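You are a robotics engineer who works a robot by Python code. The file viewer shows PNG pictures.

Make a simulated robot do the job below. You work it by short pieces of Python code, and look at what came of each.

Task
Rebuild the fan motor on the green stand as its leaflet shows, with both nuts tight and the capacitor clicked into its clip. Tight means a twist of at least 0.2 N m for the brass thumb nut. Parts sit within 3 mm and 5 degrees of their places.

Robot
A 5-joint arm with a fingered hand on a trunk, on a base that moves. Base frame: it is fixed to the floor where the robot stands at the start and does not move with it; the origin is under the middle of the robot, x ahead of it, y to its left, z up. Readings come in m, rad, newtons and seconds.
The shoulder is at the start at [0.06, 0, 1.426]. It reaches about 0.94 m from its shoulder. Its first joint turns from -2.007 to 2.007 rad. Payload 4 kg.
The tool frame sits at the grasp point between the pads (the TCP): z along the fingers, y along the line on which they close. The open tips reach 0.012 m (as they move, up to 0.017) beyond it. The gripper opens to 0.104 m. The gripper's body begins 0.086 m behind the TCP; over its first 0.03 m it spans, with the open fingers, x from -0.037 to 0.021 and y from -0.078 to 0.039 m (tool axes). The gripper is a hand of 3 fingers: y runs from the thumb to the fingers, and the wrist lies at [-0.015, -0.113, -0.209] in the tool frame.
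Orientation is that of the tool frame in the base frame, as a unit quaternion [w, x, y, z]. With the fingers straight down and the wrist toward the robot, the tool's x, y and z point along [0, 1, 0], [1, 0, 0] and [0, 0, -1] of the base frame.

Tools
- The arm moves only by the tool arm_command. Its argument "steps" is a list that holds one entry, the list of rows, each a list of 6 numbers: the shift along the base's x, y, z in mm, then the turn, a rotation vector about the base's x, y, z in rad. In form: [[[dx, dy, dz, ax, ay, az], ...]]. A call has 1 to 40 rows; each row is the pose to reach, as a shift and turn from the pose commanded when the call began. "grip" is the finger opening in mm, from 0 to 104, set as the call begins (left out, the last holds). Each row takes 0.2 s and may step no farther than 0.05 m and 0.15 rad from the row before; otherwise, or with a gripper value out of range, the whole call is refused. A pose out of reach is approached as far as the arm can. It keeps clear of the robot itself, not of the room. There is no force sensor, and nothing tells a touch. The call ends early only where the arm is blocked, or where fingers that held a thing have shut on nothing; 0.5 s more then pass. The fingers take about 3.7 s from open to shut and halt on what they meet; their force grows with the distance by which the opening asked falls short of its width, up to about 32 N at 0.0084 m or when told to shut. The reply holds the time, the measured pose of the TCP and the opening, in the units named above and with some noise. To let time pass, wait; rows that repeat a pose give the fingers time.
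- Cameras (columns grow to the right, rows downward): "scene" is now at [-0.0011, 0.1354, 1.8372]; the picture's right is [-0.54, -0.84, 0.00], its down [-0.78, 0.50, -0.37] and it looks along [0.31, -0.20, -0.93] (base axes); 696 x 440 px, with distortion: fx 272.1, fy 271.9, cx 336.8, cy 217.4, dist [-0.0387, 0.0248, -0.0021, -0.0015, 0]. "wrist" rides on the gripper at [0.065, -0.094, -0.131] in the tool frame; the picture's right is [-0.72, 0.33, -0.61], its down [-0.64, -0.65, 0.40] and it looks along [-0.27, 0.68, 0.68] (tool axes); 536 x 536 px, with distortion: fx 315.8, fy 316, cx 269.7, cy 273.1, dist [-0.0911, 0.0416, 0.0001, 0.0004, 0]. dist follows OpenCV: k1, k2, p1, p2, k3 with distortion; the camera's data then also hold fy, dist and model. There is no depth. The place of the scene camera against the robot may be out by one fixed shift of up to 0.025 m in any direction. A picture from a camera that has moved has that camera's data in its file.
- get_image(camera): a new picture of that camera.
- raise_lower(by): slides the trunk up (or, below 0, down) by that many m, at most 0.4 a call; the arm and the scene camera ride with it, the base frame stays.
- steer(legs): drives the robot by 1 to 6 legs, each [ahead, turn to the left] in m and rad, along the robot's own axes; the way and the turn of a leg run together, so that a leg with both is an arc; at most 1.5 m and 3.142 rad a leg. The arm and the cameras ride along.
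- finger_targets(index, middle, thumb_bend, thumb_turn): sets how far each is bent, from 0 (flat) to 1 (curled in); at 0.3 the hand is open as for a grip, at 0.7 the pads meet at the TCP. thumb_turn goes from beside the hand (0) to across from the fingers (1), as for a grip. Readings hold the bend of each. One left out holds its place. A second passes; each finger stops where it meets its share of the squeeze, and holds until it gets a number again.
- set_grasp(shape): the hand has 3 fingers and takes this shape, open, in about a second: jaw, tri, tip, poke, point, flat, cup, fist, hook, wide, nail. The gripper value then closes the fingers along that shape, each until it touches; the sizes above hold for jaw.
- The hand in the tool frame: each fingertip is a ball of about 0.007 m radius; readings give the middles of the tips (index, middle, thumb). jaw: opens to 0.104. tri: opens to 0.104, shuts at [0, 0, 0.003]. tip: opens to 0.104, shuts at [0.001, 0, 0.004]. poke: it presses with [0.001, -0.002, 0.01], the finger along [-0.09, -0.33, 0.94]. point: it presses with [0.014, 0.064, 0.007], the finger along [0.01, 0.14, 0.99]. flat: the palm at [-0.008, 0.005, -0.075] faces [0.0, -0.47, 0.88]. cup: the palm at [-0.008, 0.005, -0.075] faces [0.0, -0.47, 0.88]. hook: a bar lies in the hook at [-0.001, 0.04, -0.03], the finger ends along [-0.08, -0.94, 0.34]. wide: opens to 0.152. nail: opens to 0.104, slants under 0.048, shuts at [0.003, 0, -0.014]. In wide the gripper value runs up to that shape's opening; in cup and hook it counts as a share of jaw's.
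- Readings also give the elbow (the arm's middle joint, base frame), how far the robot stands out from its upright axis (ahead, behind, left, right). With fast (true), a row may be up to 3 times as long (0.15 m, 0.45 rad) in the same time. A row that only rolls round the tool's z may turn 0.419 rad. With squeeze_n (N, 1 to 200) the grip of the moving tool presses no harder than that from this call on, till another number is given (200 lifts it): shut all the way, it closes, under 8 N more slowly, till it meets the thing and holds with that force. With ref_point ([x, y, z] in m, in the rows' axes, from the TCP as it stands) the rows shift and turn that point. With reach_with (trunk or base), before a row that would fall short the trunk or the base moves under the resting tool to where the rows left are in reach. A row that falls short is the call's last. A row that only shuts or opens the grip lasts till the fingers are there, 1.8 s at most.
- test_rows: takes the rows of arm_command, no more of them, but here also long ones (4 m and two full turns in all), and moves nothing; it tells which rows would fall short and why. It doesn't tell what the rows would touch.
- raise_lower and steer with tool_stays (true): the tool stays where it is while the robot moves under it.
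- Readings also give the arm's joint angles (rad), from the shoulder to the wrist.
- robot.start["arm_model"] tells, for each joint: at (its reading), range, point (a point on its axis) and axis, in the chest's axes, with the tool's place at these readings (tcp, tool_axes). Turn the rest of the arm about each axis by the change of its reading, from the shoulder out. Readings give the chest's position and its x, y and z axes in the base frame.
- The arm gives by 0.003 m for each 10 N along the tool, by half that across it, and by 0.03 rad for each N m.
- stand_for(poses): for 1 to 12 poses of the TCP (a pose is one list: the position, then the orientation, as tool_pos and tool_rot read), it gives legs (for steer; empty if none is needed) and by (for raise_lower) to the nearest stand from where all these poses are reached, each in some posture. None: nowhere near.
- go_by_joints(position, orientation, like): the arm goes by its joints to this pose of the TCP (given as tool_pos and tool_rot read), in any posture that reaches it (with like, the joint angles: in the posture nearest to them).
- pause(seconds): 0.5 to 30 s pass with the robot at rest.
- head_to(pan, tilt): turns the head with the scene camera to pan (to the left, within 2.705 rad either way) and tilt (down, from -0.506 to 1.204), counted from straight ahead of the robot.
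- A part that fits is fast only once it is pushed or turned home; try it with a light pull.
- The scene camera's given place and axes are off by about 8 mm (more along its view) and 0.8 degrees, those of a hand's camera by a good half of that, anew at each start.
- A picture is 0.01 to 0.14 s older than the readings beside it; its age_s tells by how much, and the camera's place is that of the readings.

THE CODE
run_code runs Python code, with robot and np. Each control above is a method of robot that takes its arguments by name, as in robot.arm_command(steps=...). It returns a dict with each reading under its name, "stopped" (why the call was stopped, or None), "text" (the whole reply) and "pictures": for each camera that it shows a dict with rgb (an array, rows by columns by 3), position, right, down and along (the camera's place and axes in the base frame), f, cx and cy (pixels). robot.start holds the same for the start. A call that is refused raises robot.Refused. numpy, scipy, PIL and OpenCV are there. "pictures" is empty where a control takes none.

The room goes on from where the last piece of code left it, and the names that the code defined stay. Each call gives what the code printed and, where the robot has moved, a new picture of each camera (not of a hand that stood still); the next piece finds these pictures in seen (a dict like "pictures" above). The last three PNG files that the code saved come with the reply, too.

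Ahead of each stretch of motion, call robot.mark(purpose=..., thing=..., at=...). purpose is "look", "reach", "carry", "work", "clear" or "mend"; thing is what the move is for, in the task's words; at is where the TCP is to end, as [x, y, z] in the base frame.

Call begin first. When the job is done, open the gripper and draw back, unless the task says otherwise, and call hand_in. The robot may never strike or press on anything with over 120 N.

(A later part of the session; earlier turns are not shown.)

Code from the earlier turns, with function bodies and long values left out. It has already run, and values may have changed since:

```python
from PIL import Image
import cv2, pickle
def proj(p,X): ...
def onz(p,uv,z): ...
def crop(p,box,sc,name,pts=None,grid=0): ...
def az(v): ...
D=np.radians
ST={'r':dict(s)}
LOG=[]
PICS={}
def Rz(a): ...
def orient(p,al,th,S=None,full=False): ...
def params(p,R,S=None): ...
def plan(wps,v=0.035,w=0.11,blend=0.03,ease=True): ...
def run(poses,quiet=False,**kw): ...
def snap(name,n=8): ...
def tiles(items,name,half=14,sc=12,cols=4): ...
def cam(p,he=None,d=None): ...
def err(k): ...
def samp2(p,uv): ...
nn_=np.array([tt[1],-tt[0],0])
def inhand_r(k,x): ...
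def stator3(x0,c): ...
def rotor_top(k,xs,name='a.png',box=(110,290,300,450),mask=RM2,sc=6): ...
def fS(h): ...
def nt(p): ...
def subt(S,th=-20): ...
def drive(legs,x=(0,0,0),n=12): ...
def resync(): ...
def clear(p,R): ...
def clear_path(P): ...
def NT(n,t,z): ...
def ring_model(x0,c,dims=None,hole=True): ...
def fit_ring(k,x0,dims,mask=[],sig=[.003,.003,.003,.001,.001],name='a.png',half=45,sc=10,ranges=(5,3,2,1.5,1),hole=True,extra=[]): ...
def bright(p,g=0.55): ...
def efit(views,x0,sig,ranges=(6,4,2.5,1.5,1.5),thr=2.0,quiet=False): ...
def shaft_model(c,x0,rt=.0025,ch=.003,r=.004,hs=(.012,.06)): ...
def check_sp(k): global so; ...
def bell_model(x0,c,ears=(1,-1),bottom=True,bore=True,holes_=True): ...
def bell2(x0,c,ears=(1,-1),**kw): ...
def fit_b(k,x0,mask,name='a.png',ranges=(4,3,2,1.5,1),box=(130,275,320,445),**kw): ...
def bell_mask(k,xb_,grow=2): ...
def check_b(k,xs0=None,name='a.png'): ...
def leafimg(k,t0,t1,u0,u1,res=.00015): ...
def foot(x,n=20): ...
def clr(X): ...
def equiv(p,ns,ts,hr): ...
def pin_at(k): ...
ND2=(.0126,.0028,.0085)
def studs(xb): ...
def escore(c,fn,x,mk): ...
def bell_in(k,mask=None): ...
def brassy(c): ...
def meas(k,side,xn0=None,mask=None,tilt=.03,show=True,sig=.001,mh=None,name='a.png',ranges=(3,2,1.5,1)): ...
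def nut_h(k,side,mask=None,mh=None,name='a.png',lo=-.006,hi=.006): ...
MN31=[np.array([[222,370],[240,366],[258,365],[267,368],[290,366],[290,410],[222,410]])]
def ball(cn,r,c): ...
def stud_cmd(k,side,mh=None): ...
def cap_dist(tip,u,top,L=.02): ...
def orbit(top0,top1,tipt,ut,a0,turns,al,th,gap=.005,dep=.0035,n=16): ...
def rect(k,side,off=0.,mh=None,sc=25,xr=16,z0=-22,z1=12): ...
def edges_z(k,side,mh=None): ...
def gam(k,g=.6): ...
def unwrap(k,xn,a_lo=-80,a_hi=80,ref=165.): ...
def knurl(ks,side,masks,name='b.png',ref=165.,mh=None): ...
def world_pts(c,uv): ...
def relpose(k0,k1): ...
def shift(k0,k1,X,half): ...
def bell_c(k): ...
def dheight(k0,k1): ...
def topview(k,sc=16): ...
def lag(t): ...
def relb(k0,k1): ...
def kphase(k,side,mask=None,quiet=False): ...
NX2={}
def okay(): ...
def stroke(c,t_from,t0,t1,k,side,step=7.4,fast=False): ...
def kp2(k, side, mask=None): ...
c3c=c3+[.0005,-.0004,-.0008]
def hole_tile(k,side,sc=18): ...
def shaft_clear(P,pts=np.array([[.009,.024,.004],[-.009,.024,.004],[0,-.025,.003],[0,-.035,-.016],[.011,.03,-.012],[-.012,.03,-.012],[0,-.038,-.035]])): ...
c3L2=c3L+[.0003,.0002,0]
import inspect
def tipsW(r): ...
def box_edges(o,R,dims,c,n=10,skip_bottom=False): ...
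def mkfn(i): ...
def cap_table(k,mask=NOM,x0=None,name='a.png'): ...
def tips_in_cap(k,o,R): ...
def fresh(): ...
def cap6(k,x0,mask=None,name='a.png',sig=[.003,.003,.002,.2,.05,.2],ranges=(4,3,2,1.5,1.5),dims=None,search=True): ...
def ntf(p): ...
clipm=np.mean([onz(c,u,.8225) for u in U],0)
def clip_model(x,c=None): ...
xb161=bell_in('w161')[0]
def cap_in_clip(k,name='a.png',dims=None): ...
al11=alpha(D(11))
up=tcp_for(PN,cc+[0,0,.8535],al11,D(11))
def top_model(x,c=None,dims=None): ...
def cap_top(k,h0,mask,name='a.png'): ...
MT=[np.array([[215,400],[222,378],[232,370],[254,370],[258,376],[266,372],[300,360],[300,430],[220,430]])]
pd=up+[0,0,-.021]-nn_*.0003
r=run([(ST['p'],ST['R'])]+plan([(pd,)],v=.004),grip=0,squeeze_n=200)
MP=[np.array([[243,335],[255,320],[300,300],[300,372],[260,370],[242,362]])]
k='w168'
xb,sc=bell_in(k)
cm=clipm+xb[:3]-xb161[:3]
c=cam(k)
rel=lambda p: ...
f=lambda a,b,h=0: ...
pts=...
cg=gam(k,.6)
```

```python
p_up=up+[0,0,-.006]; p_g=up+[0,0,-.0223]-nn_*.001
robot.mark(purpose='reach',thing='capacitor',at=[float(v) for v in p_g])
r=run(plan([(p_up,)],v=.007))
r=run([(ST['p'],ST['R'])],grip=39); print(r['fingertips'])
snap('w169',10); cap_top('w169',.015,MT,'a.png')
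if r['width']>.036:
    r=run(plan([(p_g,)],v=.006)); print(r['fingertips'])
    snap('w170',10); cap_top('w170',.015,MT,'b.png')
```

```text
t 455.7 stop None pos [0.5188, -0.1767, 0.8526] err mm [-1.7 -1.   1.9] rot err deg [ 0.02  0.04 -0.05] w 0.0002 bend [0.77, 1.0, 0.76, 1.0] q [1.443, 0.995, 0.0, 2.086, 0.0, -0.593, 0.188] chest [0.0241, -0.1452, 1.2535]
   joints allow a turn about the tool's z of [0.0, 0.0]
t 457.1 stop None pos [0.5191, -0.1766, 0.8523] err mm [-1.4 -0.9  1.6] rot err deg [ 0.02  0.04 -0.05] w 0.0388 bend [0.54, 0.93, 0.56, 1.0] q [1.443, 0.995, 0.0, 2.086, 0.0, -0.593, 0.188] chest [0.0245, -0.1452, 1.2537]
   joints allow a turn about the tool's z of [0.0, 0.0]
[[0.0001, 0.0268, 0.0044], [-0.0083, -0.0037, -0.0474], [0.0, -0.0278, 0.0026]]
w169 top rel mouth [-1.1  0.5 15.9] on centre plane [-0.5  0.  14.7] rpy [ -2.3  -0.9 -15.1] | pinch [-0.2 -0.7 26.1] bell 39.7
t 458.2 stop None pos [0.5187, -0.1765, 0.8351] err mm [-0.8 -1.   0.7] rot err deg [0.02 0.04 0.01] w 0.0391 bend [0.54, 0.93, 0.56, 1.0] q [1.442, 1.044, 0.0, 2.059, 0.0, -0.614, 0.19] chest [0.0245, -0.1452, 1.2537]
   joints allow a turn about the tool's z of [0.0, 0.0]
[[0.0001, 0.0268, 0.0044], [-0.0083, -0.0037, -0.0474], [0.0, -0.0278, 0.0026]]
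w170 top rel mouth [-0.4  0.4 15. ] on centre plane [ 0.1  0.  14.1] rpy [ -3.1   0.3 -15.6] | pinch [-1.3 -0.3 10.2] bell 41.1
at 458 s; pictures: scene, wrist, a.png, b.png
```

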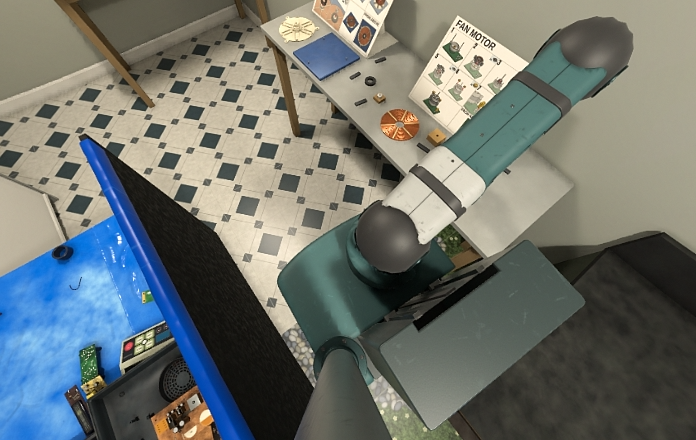

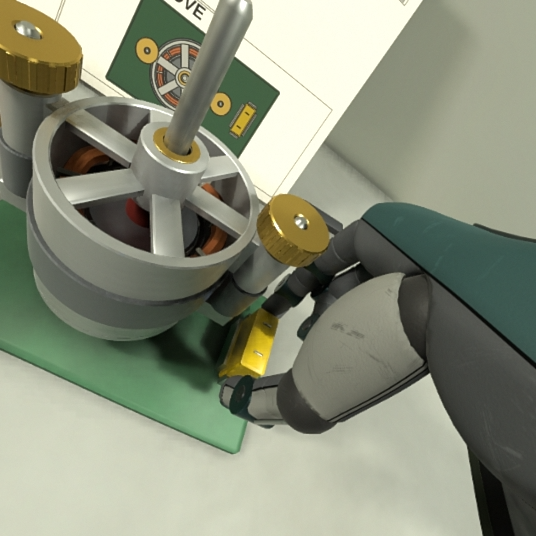

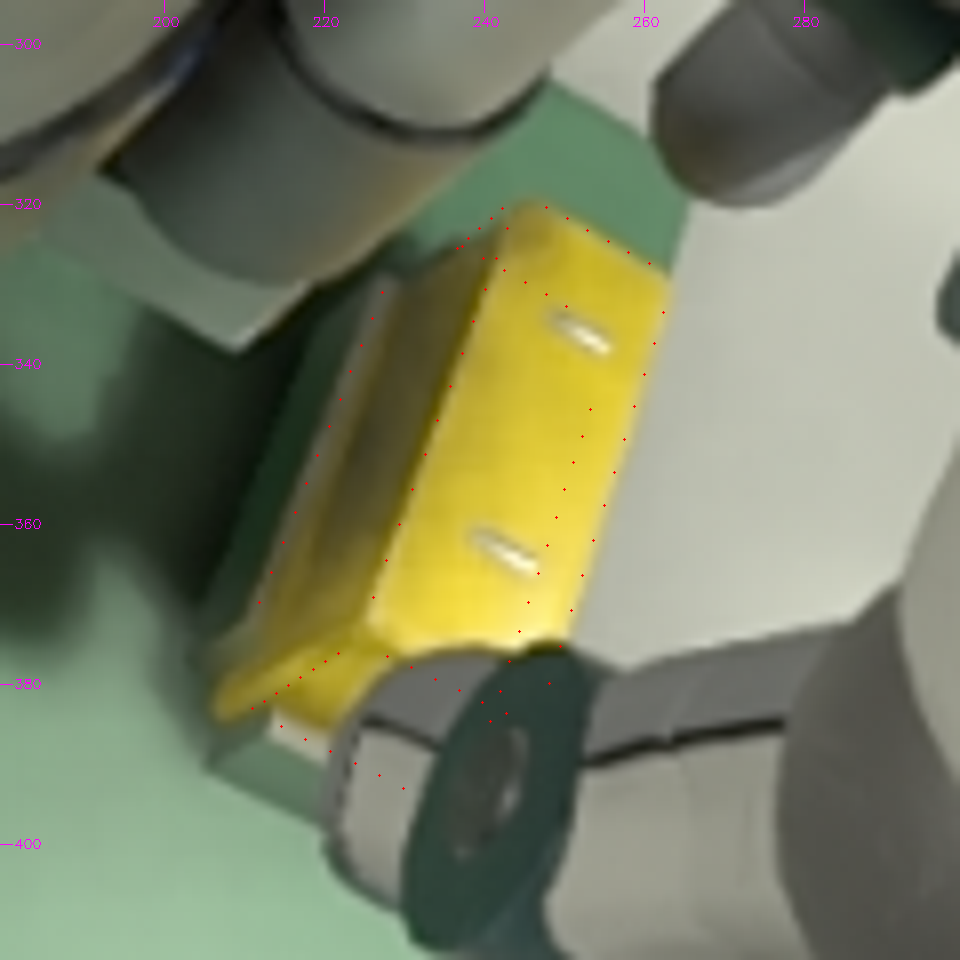

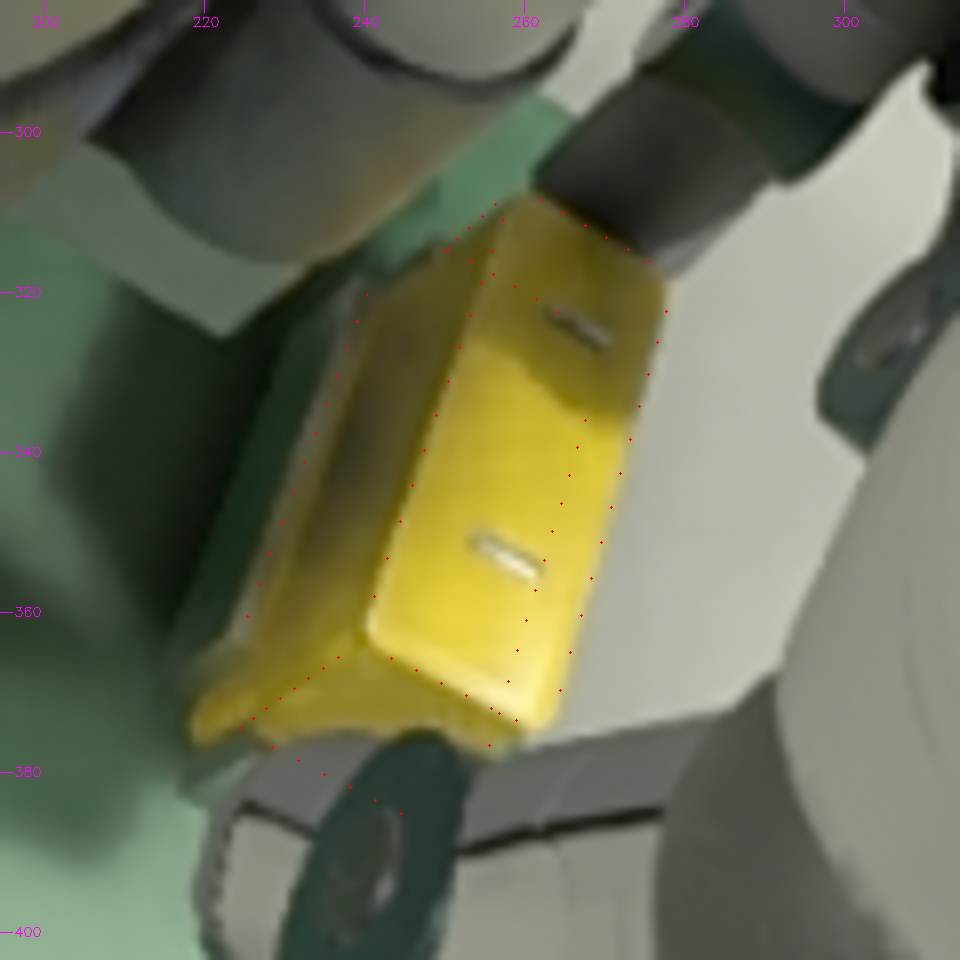

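```python
p_g2=p_g+nn_*.0018+[0,0,-.0012]
robot.mark(purpose='work',thing='capacitor',at=[float(v) for v in p_g2+[0,0,.0025]])
r=run([(p_g2,orient(p_g2,al11,D(11)))],grip=0,squeeze_n=2.5); print(r['fingertips'])
MT2=[np.array([[215,400],[222,374],[232,365],[254,365],[258,372],[266,370],[300,358],[300,430],[220,430]])]
snap('w171',10); cap_top('w171',.015,MT2,'a.png'); err('w171')
r=run(plan([(p_g2+[0,0,.0025],)],v=.0015)); print(r['fingertips'])
snap('w172',10); cap_top('w172',.015,MT2,'b.png'); err('w172')
```

```text
t 458.9 stop None pos [0.5193, -0.1773, 0.8332] err mm [-1.9 -1.4 -0. ] rot err deg [0.02 0.04 0.02] w 0.0313 bend [0.56, 0.93, 0.59, 1.0] q [1.442, 1.049, 0.0, 2.053, 0.0, -0.613, 0.19] chest [0.0242, -0.1452, 1.2537]
   joints allow a turn about the tool's z of [0.0, 0.0]
[[0.0, 0.0255, 0.004], [-0.0083, -0.0037, -0.0474], [0.0003, -0.0236, 0.0041]]
w171 top rel mouth [-0.3  0.2 15. ] on centre plane [ 0.1  0.  14.5] rpy [ -3.3   0.6 -16.1] | pinch [ 0.3 -0.2  8.4] bell 41.1
w171 true-cmd mm [-0.68  0.28  0.39] deg [0.02 0.16 0.03]
t 459.6 stop None pos [0.5194, -0.1761, 0.8334] err mm [-1.8 -0.2 -2.3] rot err deg [0.02 0.04 0.02] w 0.0327 bend [0.56, 0.96, 0.58, 1.0] q [1.442, 1.045, 0.0, 2.054, 0.0, -0.611, 0.19] chest [0.0243, -0.1457, 1.2544]
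   joints allow a turn about the tool's z of [0.0, 0.0]
[[0.0008, 0.0234, 0.0042], [-0.0086, -0.004, -0.0512], [-0.0006, -0.0235, 0.0027]]
w172 top rel mouth [ 0.2  0.3 15.1] on centre plane [ 0.6  0.  14.4] rpy [ -3.    1.6 -16.2] | pinch [0.9 0.1 9. ] bell 40.5
w172 true-cmd mm [ 0.45 -0.42 -1.31] deg [0.02 0.08 0.2 ]
at 460 s; pictures: scene, wrist, a.png, b.png
```

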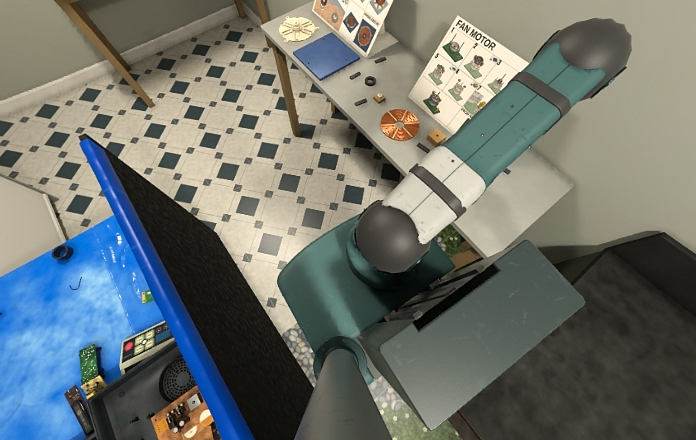

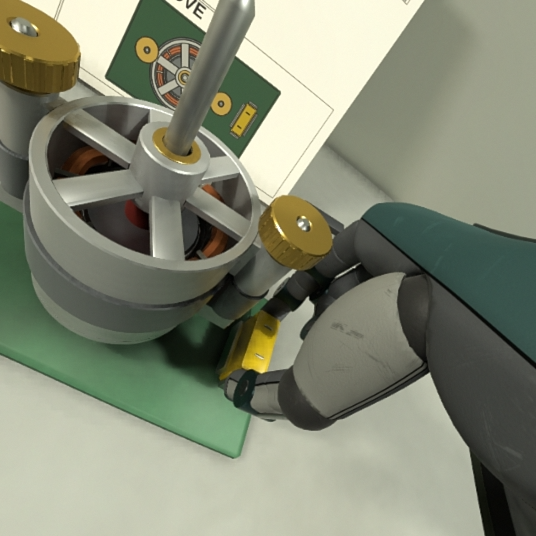

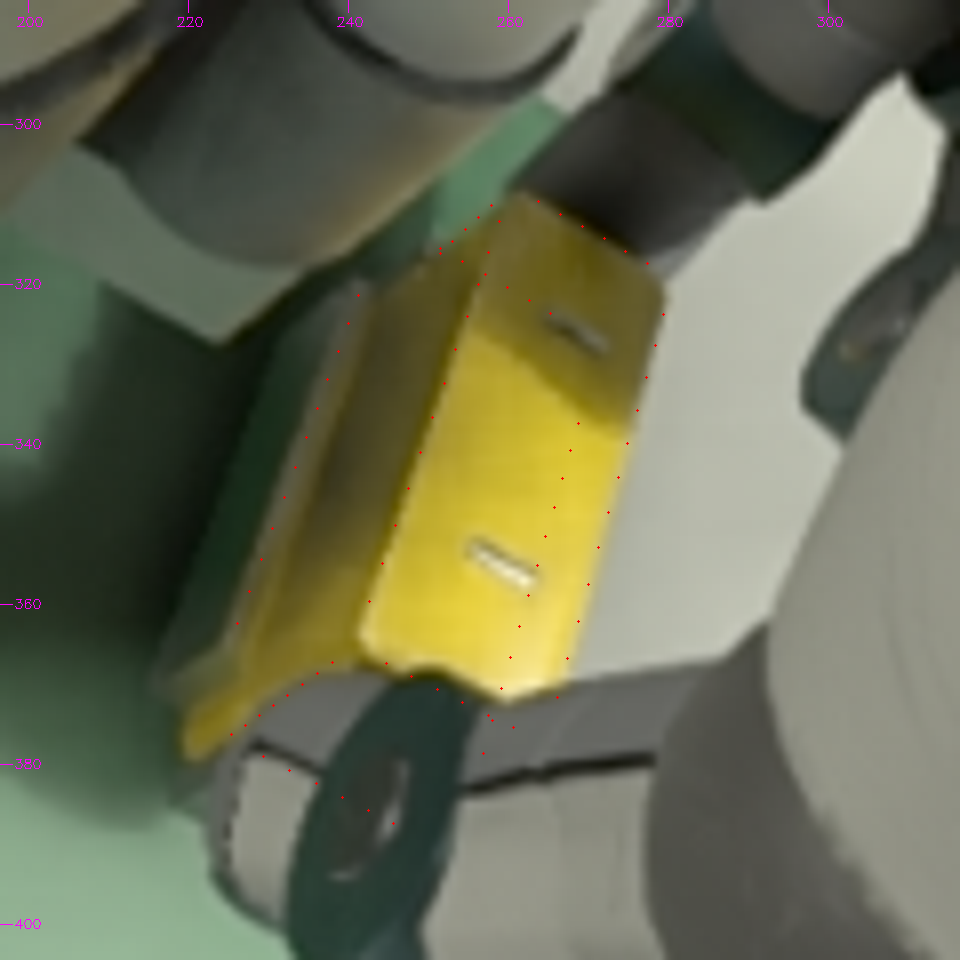

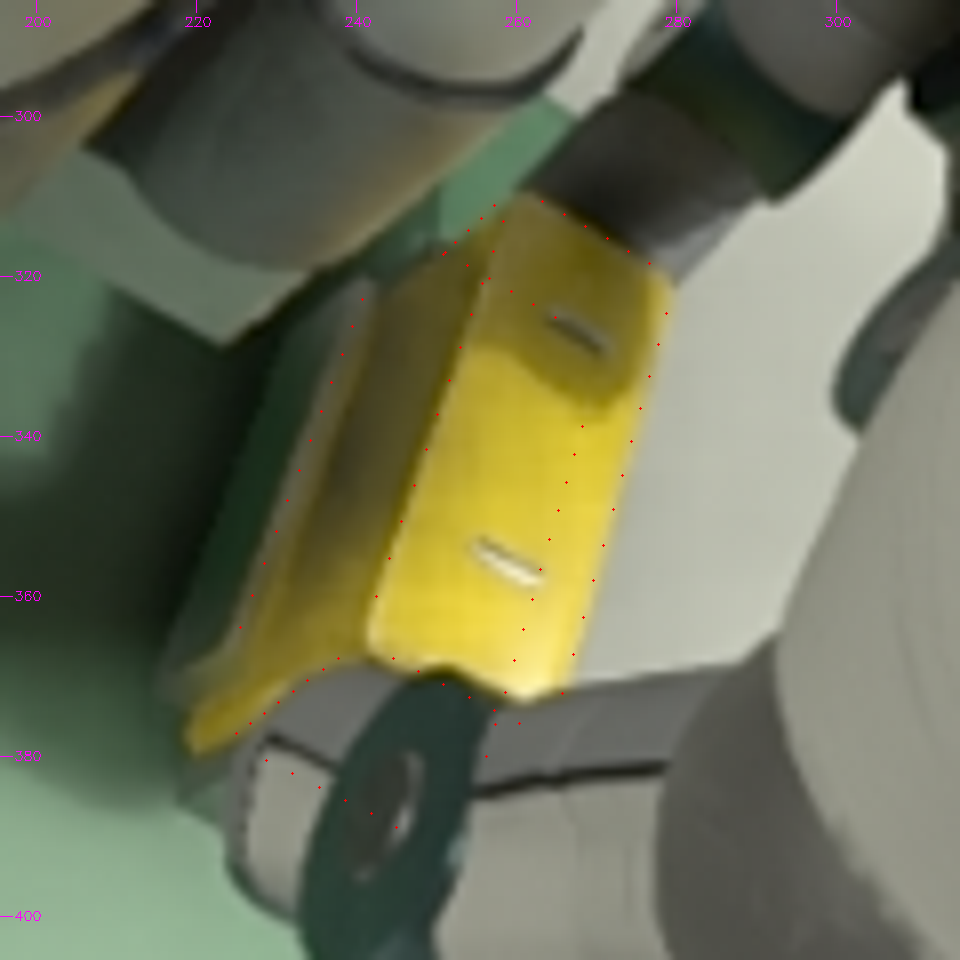

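```python
robot.mark(purpose='work',thing='capacitor',at=[float(v) for v in p_g2+[0,0,.004]])
r=run(plan([(p_g2+[0,0,.004],)],v=.0015)); print(r['fingertips'])
snap('w173',10); cap_top('w173',.015,MT2,'b.png'); err('w173')
```

```text
t 460.3 stop None pos [0.5202, -0.1762, 0.8348] err mm [-1.  -0.3 -2.4] rot err deg [0.02 0.04 0.02] w 0.0321 bend [0.57, 0.96, 0.58, 1.0] q [1.442, 1.042, 0.0, 2.056, 0.0, -0.609, 0.19] chest [0.0243, -0.1457, 1.2544]
   joints allow a turn about the tool's z of [0.0, 0.0]
[[0.0008, 0.0234, 0.0042], [-0.0086, -0.004, -0.0512], [-0.0006, -0.0235, 0.0027]]
w173 top rel mouth [-0.   0.3 15. ] on centre plane [ 0.4  0.  14.3] rpy [ -2.6   1.4 -16.2] | pinch [ 0.8  0.2 10.2] bell 40.5
w173 true-cmd mm [ 0.09 -0.17 -1.52] deg [0.07 0.11 0.13]
at 460 s; pictures: scene, wrist, b.png
```

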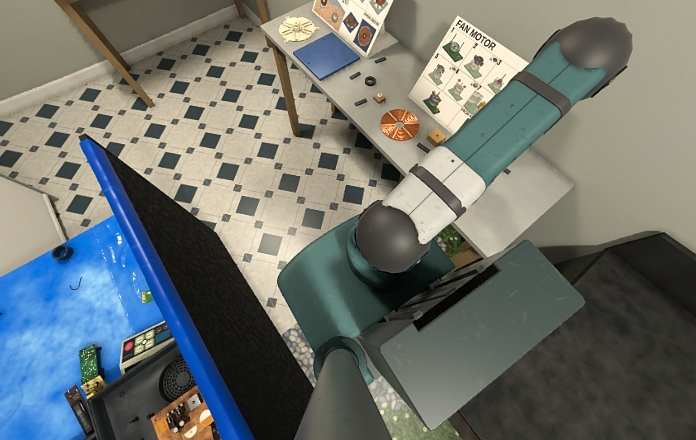

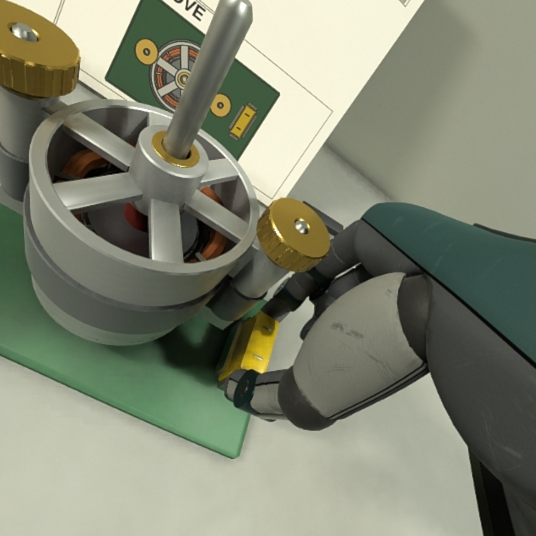

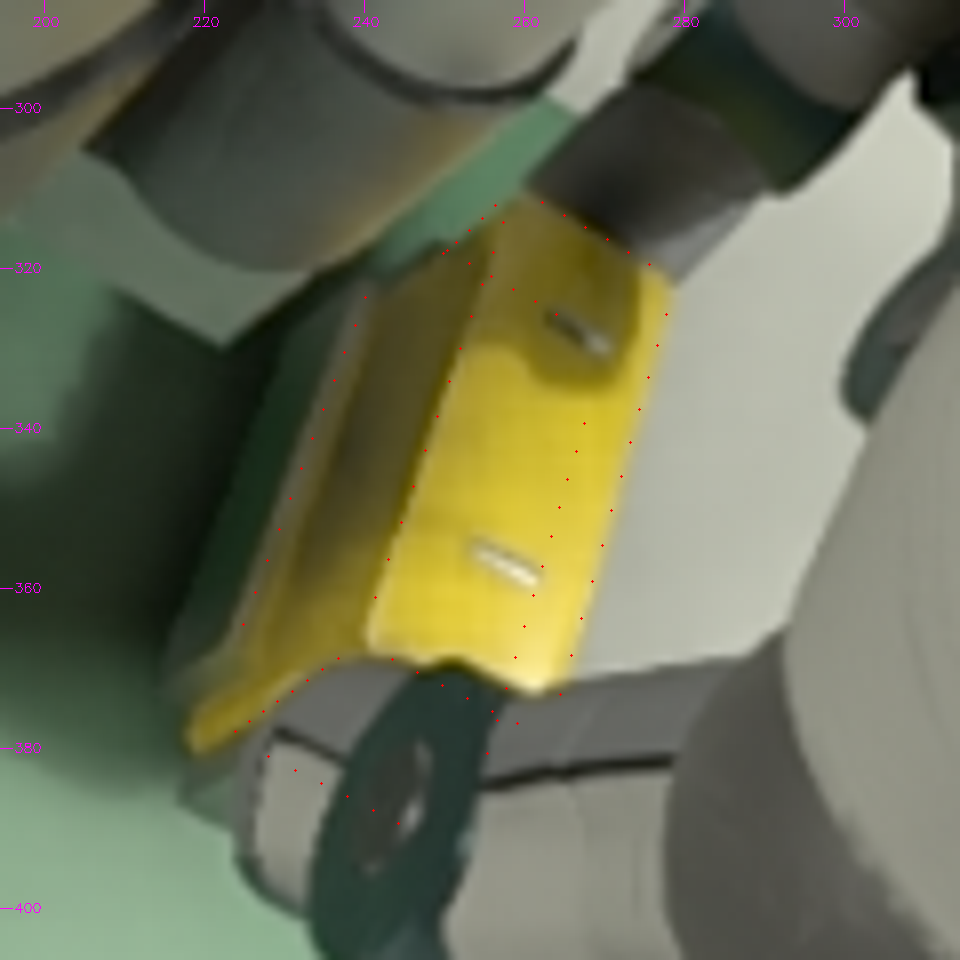

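```python
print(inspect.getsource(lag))
for i,(p,R,r_) in enumerate(LOG):
    if 'joint angles' in r_ and .9<p[2]<.92 and r_['t']>200 and r_['t']<392:
        th=params(p,R)[1]; e=R.T@(np.array(r_['tool_pos'])-p)*1000; T=np.array(r_['fingertips'])*1000
        print(i,r_['t'],'L' if p[1]>-.1 else 'R',r_['shape'][:3],'th',round(np.degrees(th)),'q7-th',round((r_['joint angles'][6]-th)*1000,1),'e',e.round(1),'w',round(r_['width']*1000),'tips',T[:,:2].round(0).astype(int).tolist())
```

```text
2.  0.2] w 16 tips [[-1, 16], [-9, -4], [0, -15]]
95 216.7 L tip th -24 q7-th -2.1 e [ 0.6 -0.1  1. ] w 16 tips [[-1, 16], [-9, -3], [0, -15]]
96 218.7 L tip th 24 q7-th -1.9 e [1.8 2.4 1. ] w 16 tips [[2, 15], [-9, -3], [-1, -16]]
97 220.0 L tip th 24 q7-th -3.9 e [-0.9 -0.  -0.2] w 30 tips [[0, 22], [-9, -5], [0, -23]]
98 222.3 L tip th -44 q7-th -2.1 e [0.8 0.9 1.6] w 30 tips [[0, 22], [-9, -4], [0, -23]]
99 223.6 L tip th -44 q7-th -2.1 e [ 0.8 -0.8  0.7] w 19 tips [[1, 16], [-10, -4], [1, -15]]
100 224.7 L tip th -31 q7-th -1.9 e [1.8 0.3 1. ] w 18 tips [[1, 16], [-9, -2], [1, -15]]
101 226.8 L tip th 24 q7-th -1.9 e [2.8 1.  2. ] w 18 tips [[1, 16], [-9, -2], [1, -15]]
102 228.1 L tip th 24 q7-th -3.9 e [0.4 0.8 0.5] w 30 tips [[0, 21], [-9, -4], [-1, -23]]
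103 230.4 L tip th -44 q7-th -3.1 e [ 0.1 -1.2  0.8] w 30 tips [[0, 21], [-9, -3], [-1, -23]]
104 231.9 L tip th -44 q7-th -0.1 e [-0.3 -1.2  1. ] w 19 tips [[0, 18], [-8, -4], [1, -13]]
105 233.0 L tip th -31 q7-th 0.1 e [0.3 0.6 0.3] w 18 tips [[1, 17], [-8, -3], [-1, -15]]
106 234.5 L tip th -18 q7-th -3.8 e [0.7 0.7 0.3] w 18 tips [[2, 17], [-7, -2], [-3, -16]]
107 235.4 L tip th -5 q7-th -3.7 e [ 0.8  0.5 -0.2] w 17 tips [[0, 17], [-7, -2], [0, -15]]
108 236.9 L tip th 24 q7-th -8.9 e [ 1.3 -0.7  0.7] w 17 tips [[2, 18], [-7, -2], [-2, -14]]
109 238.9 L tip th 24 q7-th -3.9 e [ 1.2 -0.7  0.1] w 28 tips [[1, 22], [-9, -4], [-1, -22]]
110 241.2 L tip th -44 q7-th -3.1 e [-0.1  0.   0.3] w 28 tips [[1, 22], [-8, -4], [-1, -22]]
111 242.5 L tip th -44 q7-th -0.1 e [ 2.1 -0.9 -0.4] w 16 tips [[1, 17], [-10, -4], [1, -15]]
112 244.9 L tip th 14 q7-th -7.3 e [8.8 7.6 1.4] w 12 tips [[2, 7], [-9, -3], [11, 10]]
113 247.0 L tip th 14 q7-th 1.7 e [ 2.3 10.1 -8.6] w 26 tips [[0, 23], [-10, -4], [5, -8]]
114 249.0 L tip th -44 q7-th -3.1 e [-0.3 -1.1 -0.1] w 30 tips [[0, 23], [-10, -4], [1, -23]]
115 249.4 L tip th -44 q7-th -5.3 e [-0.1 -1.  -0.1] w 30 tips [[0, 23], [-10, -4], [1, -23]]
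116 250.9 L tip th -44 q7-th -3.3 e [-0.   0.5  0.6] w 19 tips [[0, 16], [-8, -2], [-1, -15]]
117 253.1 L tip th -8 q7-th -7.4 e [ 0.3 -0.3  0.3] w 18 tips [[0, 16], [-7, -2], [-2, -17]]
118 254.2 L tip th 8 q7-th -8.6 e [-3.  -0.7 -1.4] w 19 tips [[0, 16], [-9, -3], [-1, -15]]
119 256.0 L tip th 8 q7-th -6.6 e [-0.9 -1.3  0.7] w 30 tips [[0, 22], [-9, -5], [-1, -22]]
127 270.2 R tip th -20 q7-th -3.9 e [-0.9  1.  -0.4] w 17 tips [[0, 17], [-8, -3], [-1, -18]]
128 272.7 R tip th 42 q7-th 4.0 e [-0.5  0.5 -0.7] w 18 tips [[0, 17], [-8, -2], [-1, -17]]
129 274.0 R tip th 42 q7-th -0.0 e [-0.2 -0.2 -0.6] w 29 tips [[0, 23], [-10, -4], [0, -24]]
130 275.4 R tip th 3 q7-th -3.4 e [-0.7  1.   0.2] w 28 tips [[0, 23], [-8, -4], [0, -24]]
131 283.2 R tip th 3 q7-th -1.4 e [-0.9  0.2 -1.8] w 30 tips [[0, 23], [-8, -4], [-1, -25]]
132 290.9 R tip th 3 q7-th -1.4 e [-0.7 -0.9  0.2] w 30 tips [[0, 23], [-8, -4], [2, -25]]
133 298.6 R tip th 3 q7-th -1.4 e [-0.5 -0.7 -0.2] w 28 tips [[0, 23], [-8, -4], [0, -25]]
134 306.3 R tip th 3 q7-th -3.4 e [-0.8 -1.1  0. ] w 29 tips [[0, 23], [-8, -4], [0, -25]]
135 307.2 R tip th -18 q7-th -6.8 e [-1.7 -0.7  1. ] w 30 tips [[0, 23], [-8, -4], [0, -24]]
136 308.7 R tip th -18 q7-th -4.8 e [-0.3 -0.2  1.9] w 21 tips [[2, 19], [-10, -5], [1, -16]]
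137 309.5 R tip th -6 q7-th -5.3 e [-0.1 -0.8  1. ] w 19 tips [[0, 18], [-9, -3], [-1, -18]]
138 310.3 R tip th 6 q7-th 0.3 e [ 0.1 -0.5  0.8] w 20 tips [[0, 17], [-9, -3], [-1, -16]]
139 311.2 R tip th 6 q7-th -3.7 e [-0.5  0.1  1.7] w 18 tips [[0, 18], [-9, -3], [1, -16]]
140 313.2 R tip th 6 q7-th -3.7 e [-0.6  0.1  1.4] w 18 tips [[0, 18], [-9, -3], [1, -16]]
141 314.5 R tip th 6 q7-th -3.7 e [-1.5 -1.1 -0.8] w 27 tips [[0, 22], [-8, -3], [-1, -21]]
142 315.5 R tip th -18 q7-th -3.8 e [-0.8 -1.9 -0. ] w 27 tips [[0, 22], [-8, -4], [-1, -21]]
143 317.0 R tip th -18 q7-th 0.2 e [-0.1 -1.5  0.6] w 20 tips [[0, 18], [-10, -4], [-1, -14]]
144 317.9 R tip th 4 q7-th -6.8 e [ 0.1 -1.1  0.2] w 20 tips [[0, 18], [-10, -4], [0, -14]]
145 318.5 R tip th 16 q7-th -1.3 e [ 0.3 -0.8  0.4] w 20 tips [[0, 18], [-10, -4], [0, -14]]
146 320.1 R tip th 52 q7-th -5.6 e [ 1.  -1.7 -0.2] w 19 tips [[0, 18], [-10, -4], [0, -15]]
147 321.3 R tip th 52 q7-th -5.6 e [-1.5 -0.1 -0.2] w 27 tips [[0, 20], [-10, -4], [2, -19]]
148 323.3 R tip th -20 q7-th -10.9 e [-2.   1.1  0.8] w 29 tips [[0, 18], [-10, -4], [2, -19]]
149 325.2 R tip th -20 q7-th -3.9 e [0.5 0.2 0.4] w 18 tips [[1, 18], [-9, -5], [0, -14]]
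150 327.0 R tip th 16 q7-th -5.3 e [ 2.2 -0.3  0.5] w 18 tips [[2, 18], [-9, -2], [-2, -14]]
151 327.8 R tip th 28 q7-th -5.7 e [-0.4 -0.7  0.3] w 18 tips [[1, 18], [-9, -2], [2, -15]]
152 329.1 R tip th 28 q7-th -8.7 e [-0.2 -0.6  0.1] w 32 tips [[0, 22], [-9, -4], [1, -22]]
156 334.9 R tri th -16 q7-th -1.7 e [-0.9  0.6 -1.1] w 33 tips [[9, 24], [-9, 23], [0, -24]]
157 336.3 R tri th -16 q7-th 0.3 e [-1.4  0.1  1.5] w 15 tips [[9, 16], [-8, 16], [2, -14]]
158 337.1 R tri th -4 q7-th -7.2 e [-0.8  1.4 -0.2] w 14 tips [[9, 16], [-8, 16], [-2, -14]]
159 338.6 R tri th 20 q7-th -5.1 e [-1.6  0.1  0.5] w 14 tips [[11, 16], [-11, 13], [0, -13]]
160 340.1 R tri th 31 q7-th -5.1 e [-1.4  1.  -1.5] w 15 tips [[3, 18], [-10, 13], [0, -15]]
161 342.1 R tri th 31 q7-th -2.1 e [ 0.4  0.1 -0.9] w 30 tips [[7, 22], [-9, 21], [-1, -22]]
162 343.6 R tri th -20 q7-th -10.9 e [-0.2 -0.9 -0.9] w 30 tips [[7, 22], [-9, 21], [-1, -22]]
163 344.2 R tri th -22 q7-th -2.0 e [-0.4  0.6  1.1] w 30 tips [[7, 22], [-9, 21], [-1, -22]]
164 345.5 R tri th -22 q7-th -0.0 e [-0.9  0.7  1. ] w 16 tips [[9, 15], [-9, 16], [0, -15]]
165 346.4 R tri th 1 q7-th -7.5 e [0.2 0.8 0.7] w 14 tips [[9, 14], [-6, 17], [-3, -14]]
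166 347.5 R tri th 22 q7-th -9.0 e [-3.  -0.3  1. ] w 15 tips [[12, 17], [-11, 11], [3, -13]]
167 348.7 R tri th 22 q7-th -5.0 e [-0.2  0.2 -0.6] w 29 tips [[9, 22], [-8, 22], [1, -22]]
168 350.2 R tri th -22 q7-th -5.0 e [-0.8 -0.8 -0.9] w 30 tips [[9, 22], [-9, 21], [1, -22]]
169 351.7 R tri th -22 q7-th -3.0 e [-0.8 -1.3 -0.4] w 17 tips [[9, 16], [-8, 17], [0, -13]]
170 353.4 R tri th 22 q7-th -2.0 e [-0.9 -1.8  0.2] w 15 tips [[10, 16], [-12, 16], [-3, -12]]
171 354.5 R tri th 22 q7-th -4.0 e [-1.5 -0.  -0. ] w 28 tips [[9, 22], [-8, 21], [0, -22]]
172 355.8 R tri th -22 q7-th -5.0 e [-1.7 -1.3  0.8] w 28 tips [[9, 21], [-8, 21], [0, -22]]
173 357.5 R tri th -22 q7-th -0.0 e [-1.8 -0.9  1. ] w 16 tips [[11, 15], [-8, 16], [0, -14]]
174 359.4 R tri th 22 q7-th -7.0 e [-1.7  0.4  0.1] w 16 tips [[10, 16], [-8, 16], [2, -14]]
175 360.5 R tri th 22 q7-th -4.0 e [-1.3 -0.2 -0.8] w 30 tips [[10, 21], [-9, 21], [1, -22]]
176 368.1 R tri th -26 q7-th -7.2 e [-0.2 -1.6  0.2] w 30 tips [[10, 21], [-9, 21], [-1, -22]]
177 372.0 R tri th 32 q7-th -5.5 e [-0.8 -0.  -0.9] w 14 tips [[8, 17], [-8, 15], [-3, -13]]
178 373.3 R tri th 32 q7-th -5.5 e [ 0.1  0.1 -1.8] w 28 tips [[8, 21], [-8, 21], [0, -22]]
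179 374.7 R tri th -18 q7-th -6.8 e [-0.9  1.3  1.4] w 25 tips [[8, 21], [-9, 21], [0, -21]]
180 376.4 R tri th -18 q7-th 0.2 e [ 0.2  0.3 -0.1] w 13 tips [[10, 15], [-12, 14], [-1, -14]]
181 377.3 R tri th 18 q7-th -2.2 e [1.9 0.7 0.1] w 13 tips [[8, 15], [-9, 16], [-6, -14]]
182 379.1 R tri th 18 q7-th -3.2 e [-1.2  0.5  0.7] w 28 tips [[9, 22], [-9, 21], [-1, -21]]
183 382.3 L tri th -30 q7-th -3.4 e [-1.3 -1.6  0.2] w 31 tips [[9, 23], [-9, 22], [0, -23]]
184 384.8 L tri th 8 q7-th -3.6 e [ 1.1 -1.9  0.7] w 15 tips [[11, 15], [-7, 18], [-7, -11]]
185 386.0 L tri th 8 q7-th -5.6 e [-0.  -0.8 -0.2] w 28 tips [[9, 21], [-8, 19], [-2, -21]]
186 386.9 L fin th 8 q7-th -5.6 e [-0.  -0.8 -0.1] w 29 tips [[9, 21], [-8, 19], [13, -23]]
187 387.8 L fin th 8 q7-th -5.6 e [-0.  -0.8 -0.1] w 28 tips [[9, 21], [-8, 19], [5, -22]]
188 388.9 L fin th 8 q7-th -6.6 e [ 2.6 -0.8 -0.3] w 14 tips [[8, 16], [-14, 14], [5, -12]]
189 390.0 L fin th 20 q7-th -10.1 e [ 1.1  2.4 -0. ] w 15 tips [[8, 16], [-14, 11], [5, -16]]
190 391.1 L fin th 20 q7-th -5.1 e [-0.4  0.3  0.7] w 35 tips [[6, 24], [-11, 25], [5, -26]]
at 460 s; pictures: none, as the robot has not moved
```

```python
import io,contextlib
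for k in PICS:
    if not k.startswith('w'): continue
    p=PICS[k]
    if 'cp' not in p or not(.9<p['cp'][2]<.92) or p['r']['t']<205 or p['r']['t']>392: continue
    side=0 if p['cp'][1]>-.1 else 1
    try:
        with contextlib.redirect_stdout(io.StringIO()): ph_=kp2(k,side,MN31)
        h=(NX2[k,side][2]-studs(bell_in(k)[0])[side][2])*1000
    except Exception as e: ph_=(None,None); h=0
    print(k,p['r']['t'],'LR'[side],p['r']['shape'][:3],'w',round(p['r']['width']*1000),'hand az',round(az(p['cR'][:,1]),1),'phase',ph_[0],'amp',ph_[1],'h',round(h,1))
tiles([(k,(257,340)) for k in['w143a','w143b','w144b','w145b','w146a','w146b','w146','w148b','w151']],'a.png',half=45,sc=4,cols=3)
```

```text
w82 209.2 L tip w 31 hand az 36.5 phase 15.1 amp 4.7 h -1.4
w83 213.3 L tip w 31 hand az 36.5 phase 7.5 amp 3.4 h -1.6
w84 215.5 L tip w 16 hand az 42.1 phase 11.1 amp 4.5 h -1.8
w85 216.7 L tip w 16 hand az 22.8 phase 15.9 amp 5.3 h -1.4
w86 218.7 L tip w 16 hand az -18.7 phase 10.6 amp 7.9 h -1.4
w87 220.0 L tip w 30 hand az -18.7 phase 14.6 amp 20.3 h -1.2
w88 222.3 L tip w 30 hand az 39.1 phase 16.5 amp 9.7 h -1.9
w89 223.6 L tip w 19 hand az 39.1 phase 2.2 amp 5.6 h -2.1
w90 224.7 L tip w 18 hand az 28.7 phase 10.5 amp 8.3 h -1.5
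w91 226.8 L tip w 18 hand az -18.7 phase 18.1 amp 6.4 h -1.2
w92 228.1 L tip w 30 hand az -18.7 phase 6.3 amp 20.6 h -1.4
w93 231.9 L tip w 19 hand az 39.0 phase 13.3 amp 1.5 h -2.2
w94 233.0 L tip w 18 hand az 28.6 phase 12.5 amp 0.0 h -1.5
w95 234.5 L tip w 18 hand az 17.6 phase 3.4 amp 6.5 h -1.9
w96 235.4 L tip w 17 hand az 6.4 phase 3.4 amp 5.8 h -1.3
w97 236.9 L tip w 17 hand az -18.5 phase 10.2 amp 8.2 h -1.7
w98 238.9 L tip w 28 hand az -18.5 phase 8.1 amp 21.6 h -1.6
w99 241.2 L tip w 28 hand az 39.0 phase 8.7 amp 6.0 h -2.2
w100 244.9 L tip w 12 hand az -10.0 phase 1.5 amp 15.7 h -1.8
w101 247.0 L tip w 26 hand az -10.0 phase 12.2 amp 4.1 h -3.4
w102 249.0 L tip w 30 hand az 39.0 phase 1.6 amp 8.6 h -2.4
w103 250.9 L tip w 19 hand az 39.1 phase 19.2 amp 1.9 h -2.2
w104 253.1 L tip w 18 hand az 8.8 phase 1.4 amp 6.7 h -2.0
w105 254.2 L tip w 19 hand az -5.1 phase 1.6 amp 4.9 h -1.6
w106 256.0 L tip w 30 hand az -5.1 phase 1.2 amp 22.9 h -1.6
w113 270.2 R tip w 17 hand az 9.0 phase 0.0 amp 2.4 h 1.6
w114 272.7 R tip w 18 hand az -43.3 phase 9.5 amp 7.1 h 1.7
w115 274.0 R tip w 29 hand az -43.3 phase 10.3 amp 6.4 h 2.1
w116 275.4 R tip w 28 hand az -11.1 phase 11.5 amp 22.4 h 1.8
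w117 283.2 R tip w 30 hand az -11.1 phase 0.8 amp 8.7 h 0.9
w118 290.9 R tip w 30 hand az -11.1 phase 8.2 amp 10.5 h -0.1
w119 298.6 R tip w 28 hand az -11.1 phase 11.0 amp 12.5 h -0.7
w120 306.3 R tip w 29 hand az -11.1 phase 12.6 amp 0.5 h -0.9
w121 308.7 R tip w 21 hand az 7.3 phase 6.2 amp 6.5 h -1.0
w122 309.5 R tip w 19 hand az -3.2 phase 1.6 amp 8.0 h -1.2
w123 310.3 R tip w 20 hand az -13.7 phase 10.3 amp 1.2 h -0.7
w124 311.2 R tip w 18 hand az -13.7 phase 14.5 amp 5.0 h -0.8
w125 313.2 R tip w 18 hand az -13.7 phase 14.4 amp 5.6 h -0.8
w126 317.0 R tip w 20 hand az 7.2 phase 3.0 amp 2.9 h -1.1
w127 317.9 R tip w 20 hand az -12.1 phase 14.4 amp 4.2 h -0.9
w128 318.5 R tip w 20 hand az -22.4 phase 3.3 amp 9.4 h -1.3
w129 320.1 R tip w 19 hand az -50.4 phase 3.2 amp 3.9 h -0.8
w130 323.3 R tip w 29 hand az 8.9 phase 17.3 amp 7.8 h -1.2
w131 327.0 R tip w 18 hand az -22.4 phase 12.4 amp 5.5 h -1.3
w132 327.8 R tip w 18 hand az -32.5 phase 16.1 amp 9.3 h -1.2
w134 336.3 R tri w 15 hand az 5.5 phase 0.4 amp 1.6 h -1.1
w135 337.1 R tri w 14 hand az -5.0 phase 0.5 amp 1.2 h -1.0
w136 338.6 R tri w 14 hand az -25.7 phase 9.3 amp 6.8 h -0.6
w137 340.1 R tri w 15 hand az -34.8 phase 4.1 amp 4.7 h -0.8
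w138 342.1 R tri w 30 hand az -34.8 phase 6.9 amp 16.9 h 0.1
w139 343.6 R tri w 30 hand az 8.9 phase 8.7 amp 16.1 h -1.0
w140 346.4 R tri w 14 hand az -9.4 phase 5.0 amp 9.3 h -1.6
w141 347.5 R tri w 15 hand az -27.4 phase 18.3 amp 10.2 h -1.1
w142 348.7 R tri w 29 hand az -27.4 phase 18.6 amp 20.5 h -0.8
w143a 350.2 R tri w 30 hand az 10.6 phase 19.1 amp 18.7 h -1.4
w143b 353.4 R tri w 15 hand az -27.4 phase 9.8 amp 6.0 h -0.9
w143 354.5 R tri w 28 hand az -27.4 phase 18.1 amp 19.3 h -1.2
w144a 355.8 R tri w 28 hand az 10.6 phase 18.4 amp 19.4 h -1.6
w144b 359.4 R tri w 16 hand az -27.4 phase 17.7 amp 8.4 h -1.6
w144 360.5 R tri w 30 hand az -27.4 phase 1.1 amp 20.7 h -1.2
w145a 368.1 R tri w 30 hand az 14.0 phase 1.1 amp 19.6 h -1.7
w145b 372.0 R tri w 14 hand az -35.6 phase 19.4 amp 6.6 h -1.7
w145 373.3 R tri w 28 hand az -35.6 phase 0.4 amp 21.0 h -0.9
w146a 374.7 R tri w 25 hand az 7.2 phase 2.7 amp 20.6 h -1.6
w146b 377.3 R tri w 13 hand az -24.1 phase 18.9 amp 10.5 h -2.1
w146 379.1 R tri w 28 hand az -24.1 phase 1.0 amp 21.6 h -1.5
w147 382.3 L tri w 31 hand az 27.8 phase 3.8 amp 9.0 h -1.4
w148b 384.8 L tri w 15 hand az -4.9 phase 2.5 amp 6.8 h -2.0
w148 386.0 L tri w 28 hand az -4.9 phase 4.2 amp 24.9 h -1.5
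w149 386.9 L fin w 29 hand az -4.9 phase 5.2 amp 11.9 h -1.4
w150 386.9 L fin w 29 hand az -4.9 phase 5.6 amp 11.8 h -1.5
w151 388.9 L fin w 14 hand az -4.9 phase 11.4 amp 0.1 h -2.3
w152 390.0 L fin w 15 hand az -15.2 phase 14.5 amp 5.4 h -2.1
w153 391.1 L fin w 35 hand az -15.2 phase 3.8 amp 24.0 h -1.1
w153b 391.1 L fin w 35 hand az -15.2 phase 3.9 amp 24.4 h -1.2
at 460 s; pictures: a.png
```

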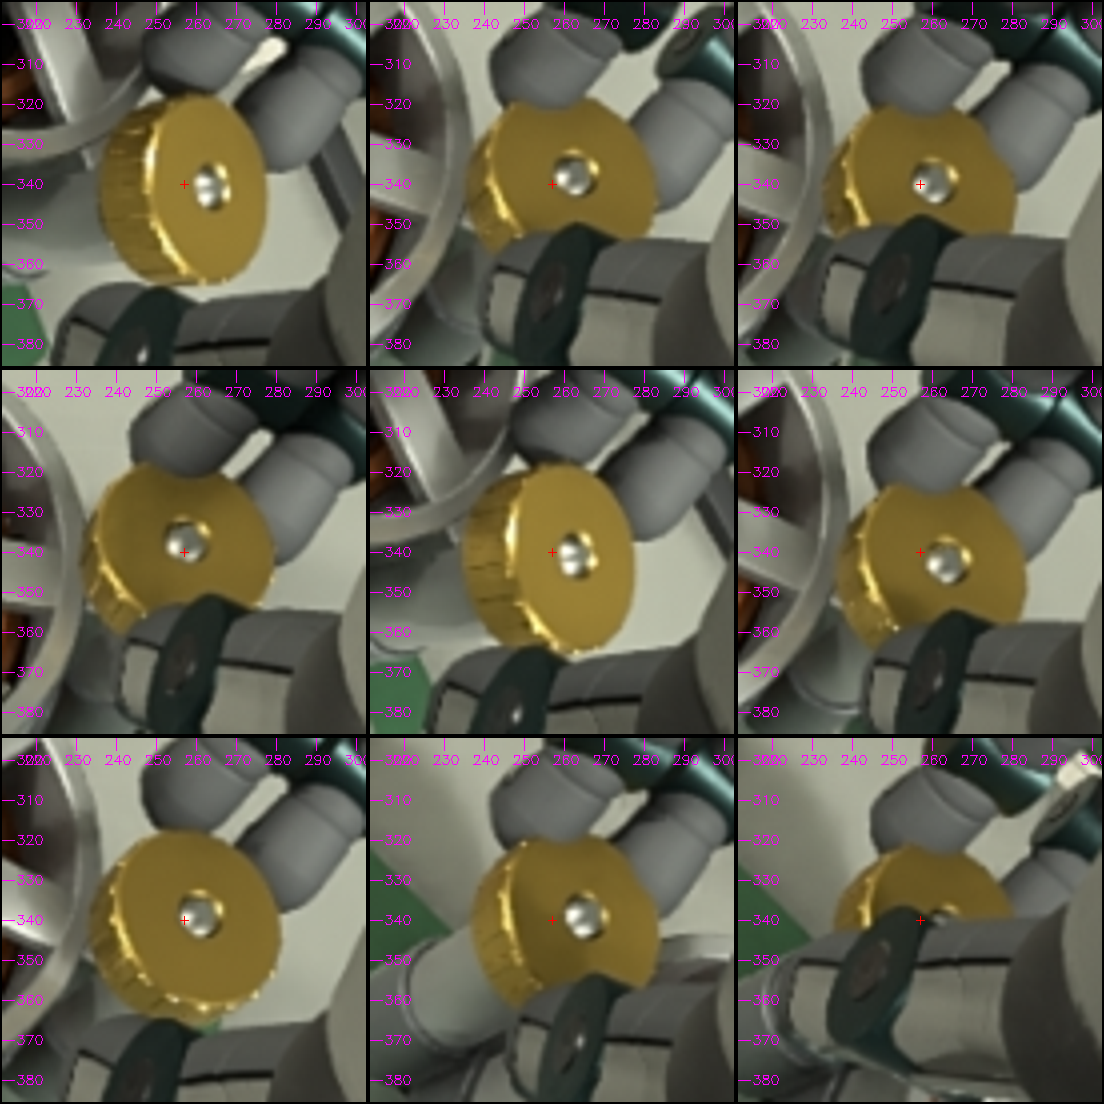

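```python
print(ND2, c3c, c3L2)
def unwrap(k,side,A):
    xn=NX2[k,side]; c=cam(k)
    prof=[(r,0) for r in np.linspace(.010,.0128,15)]+[(.0128,-h) for h in np.linspace(0,.009,35)]
    P=np.array([[xn[:3]+[r*np.cos(D(a)),r*np.sin(D(a)),h] for a in A] for r,h in prof])
    return samp2(c,proj(c,P.reshape(-1,3)).reshape(len(prof),len(A),2))
def strips(items,name,A=np.arange(40,220,.18)):
    out=[]
    for k,side in items:
        im=np.ascontiguousarray((255*(np.clip(unwrap(k,side,A),0,255)/255)**.8).astype(np.uint8)); im=np.pad(im,((8,2),(0,0),(0,0)))
        for a in range(40,220,20): X=int((a-A[0])/(A[1]-A[0])); cv2.line(im,(X,0),(X,14),(255,0,255),1)
        cv2.putText(im,k,(2,22),0,.5,(255,255,255),1); out.append(im)
    Image.fromarray(np.vstack(out)).save(name)
strips([(k,1) for k in['w134','w135','w136','w137','w138','w139','w140','w141','w142','w143a','w143b','w143','w144a','w144b','w144','w145a','w145b','w145','w146a','w146b','w146']],'a.png')
strips([(k,0) for k in['w98','w99','w100','w102','w103','w104','w105','w106','w147','w148b','w148','w150','w151','w152','w153']],'b.png')
```

```text
(0.0126, 0.0028, 0.0085) [ 0.5279 -0.1456  0.9072] [ 0.5525 -0.0555  0.9065]
at 460 s; pictures: a.png, b.png
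```

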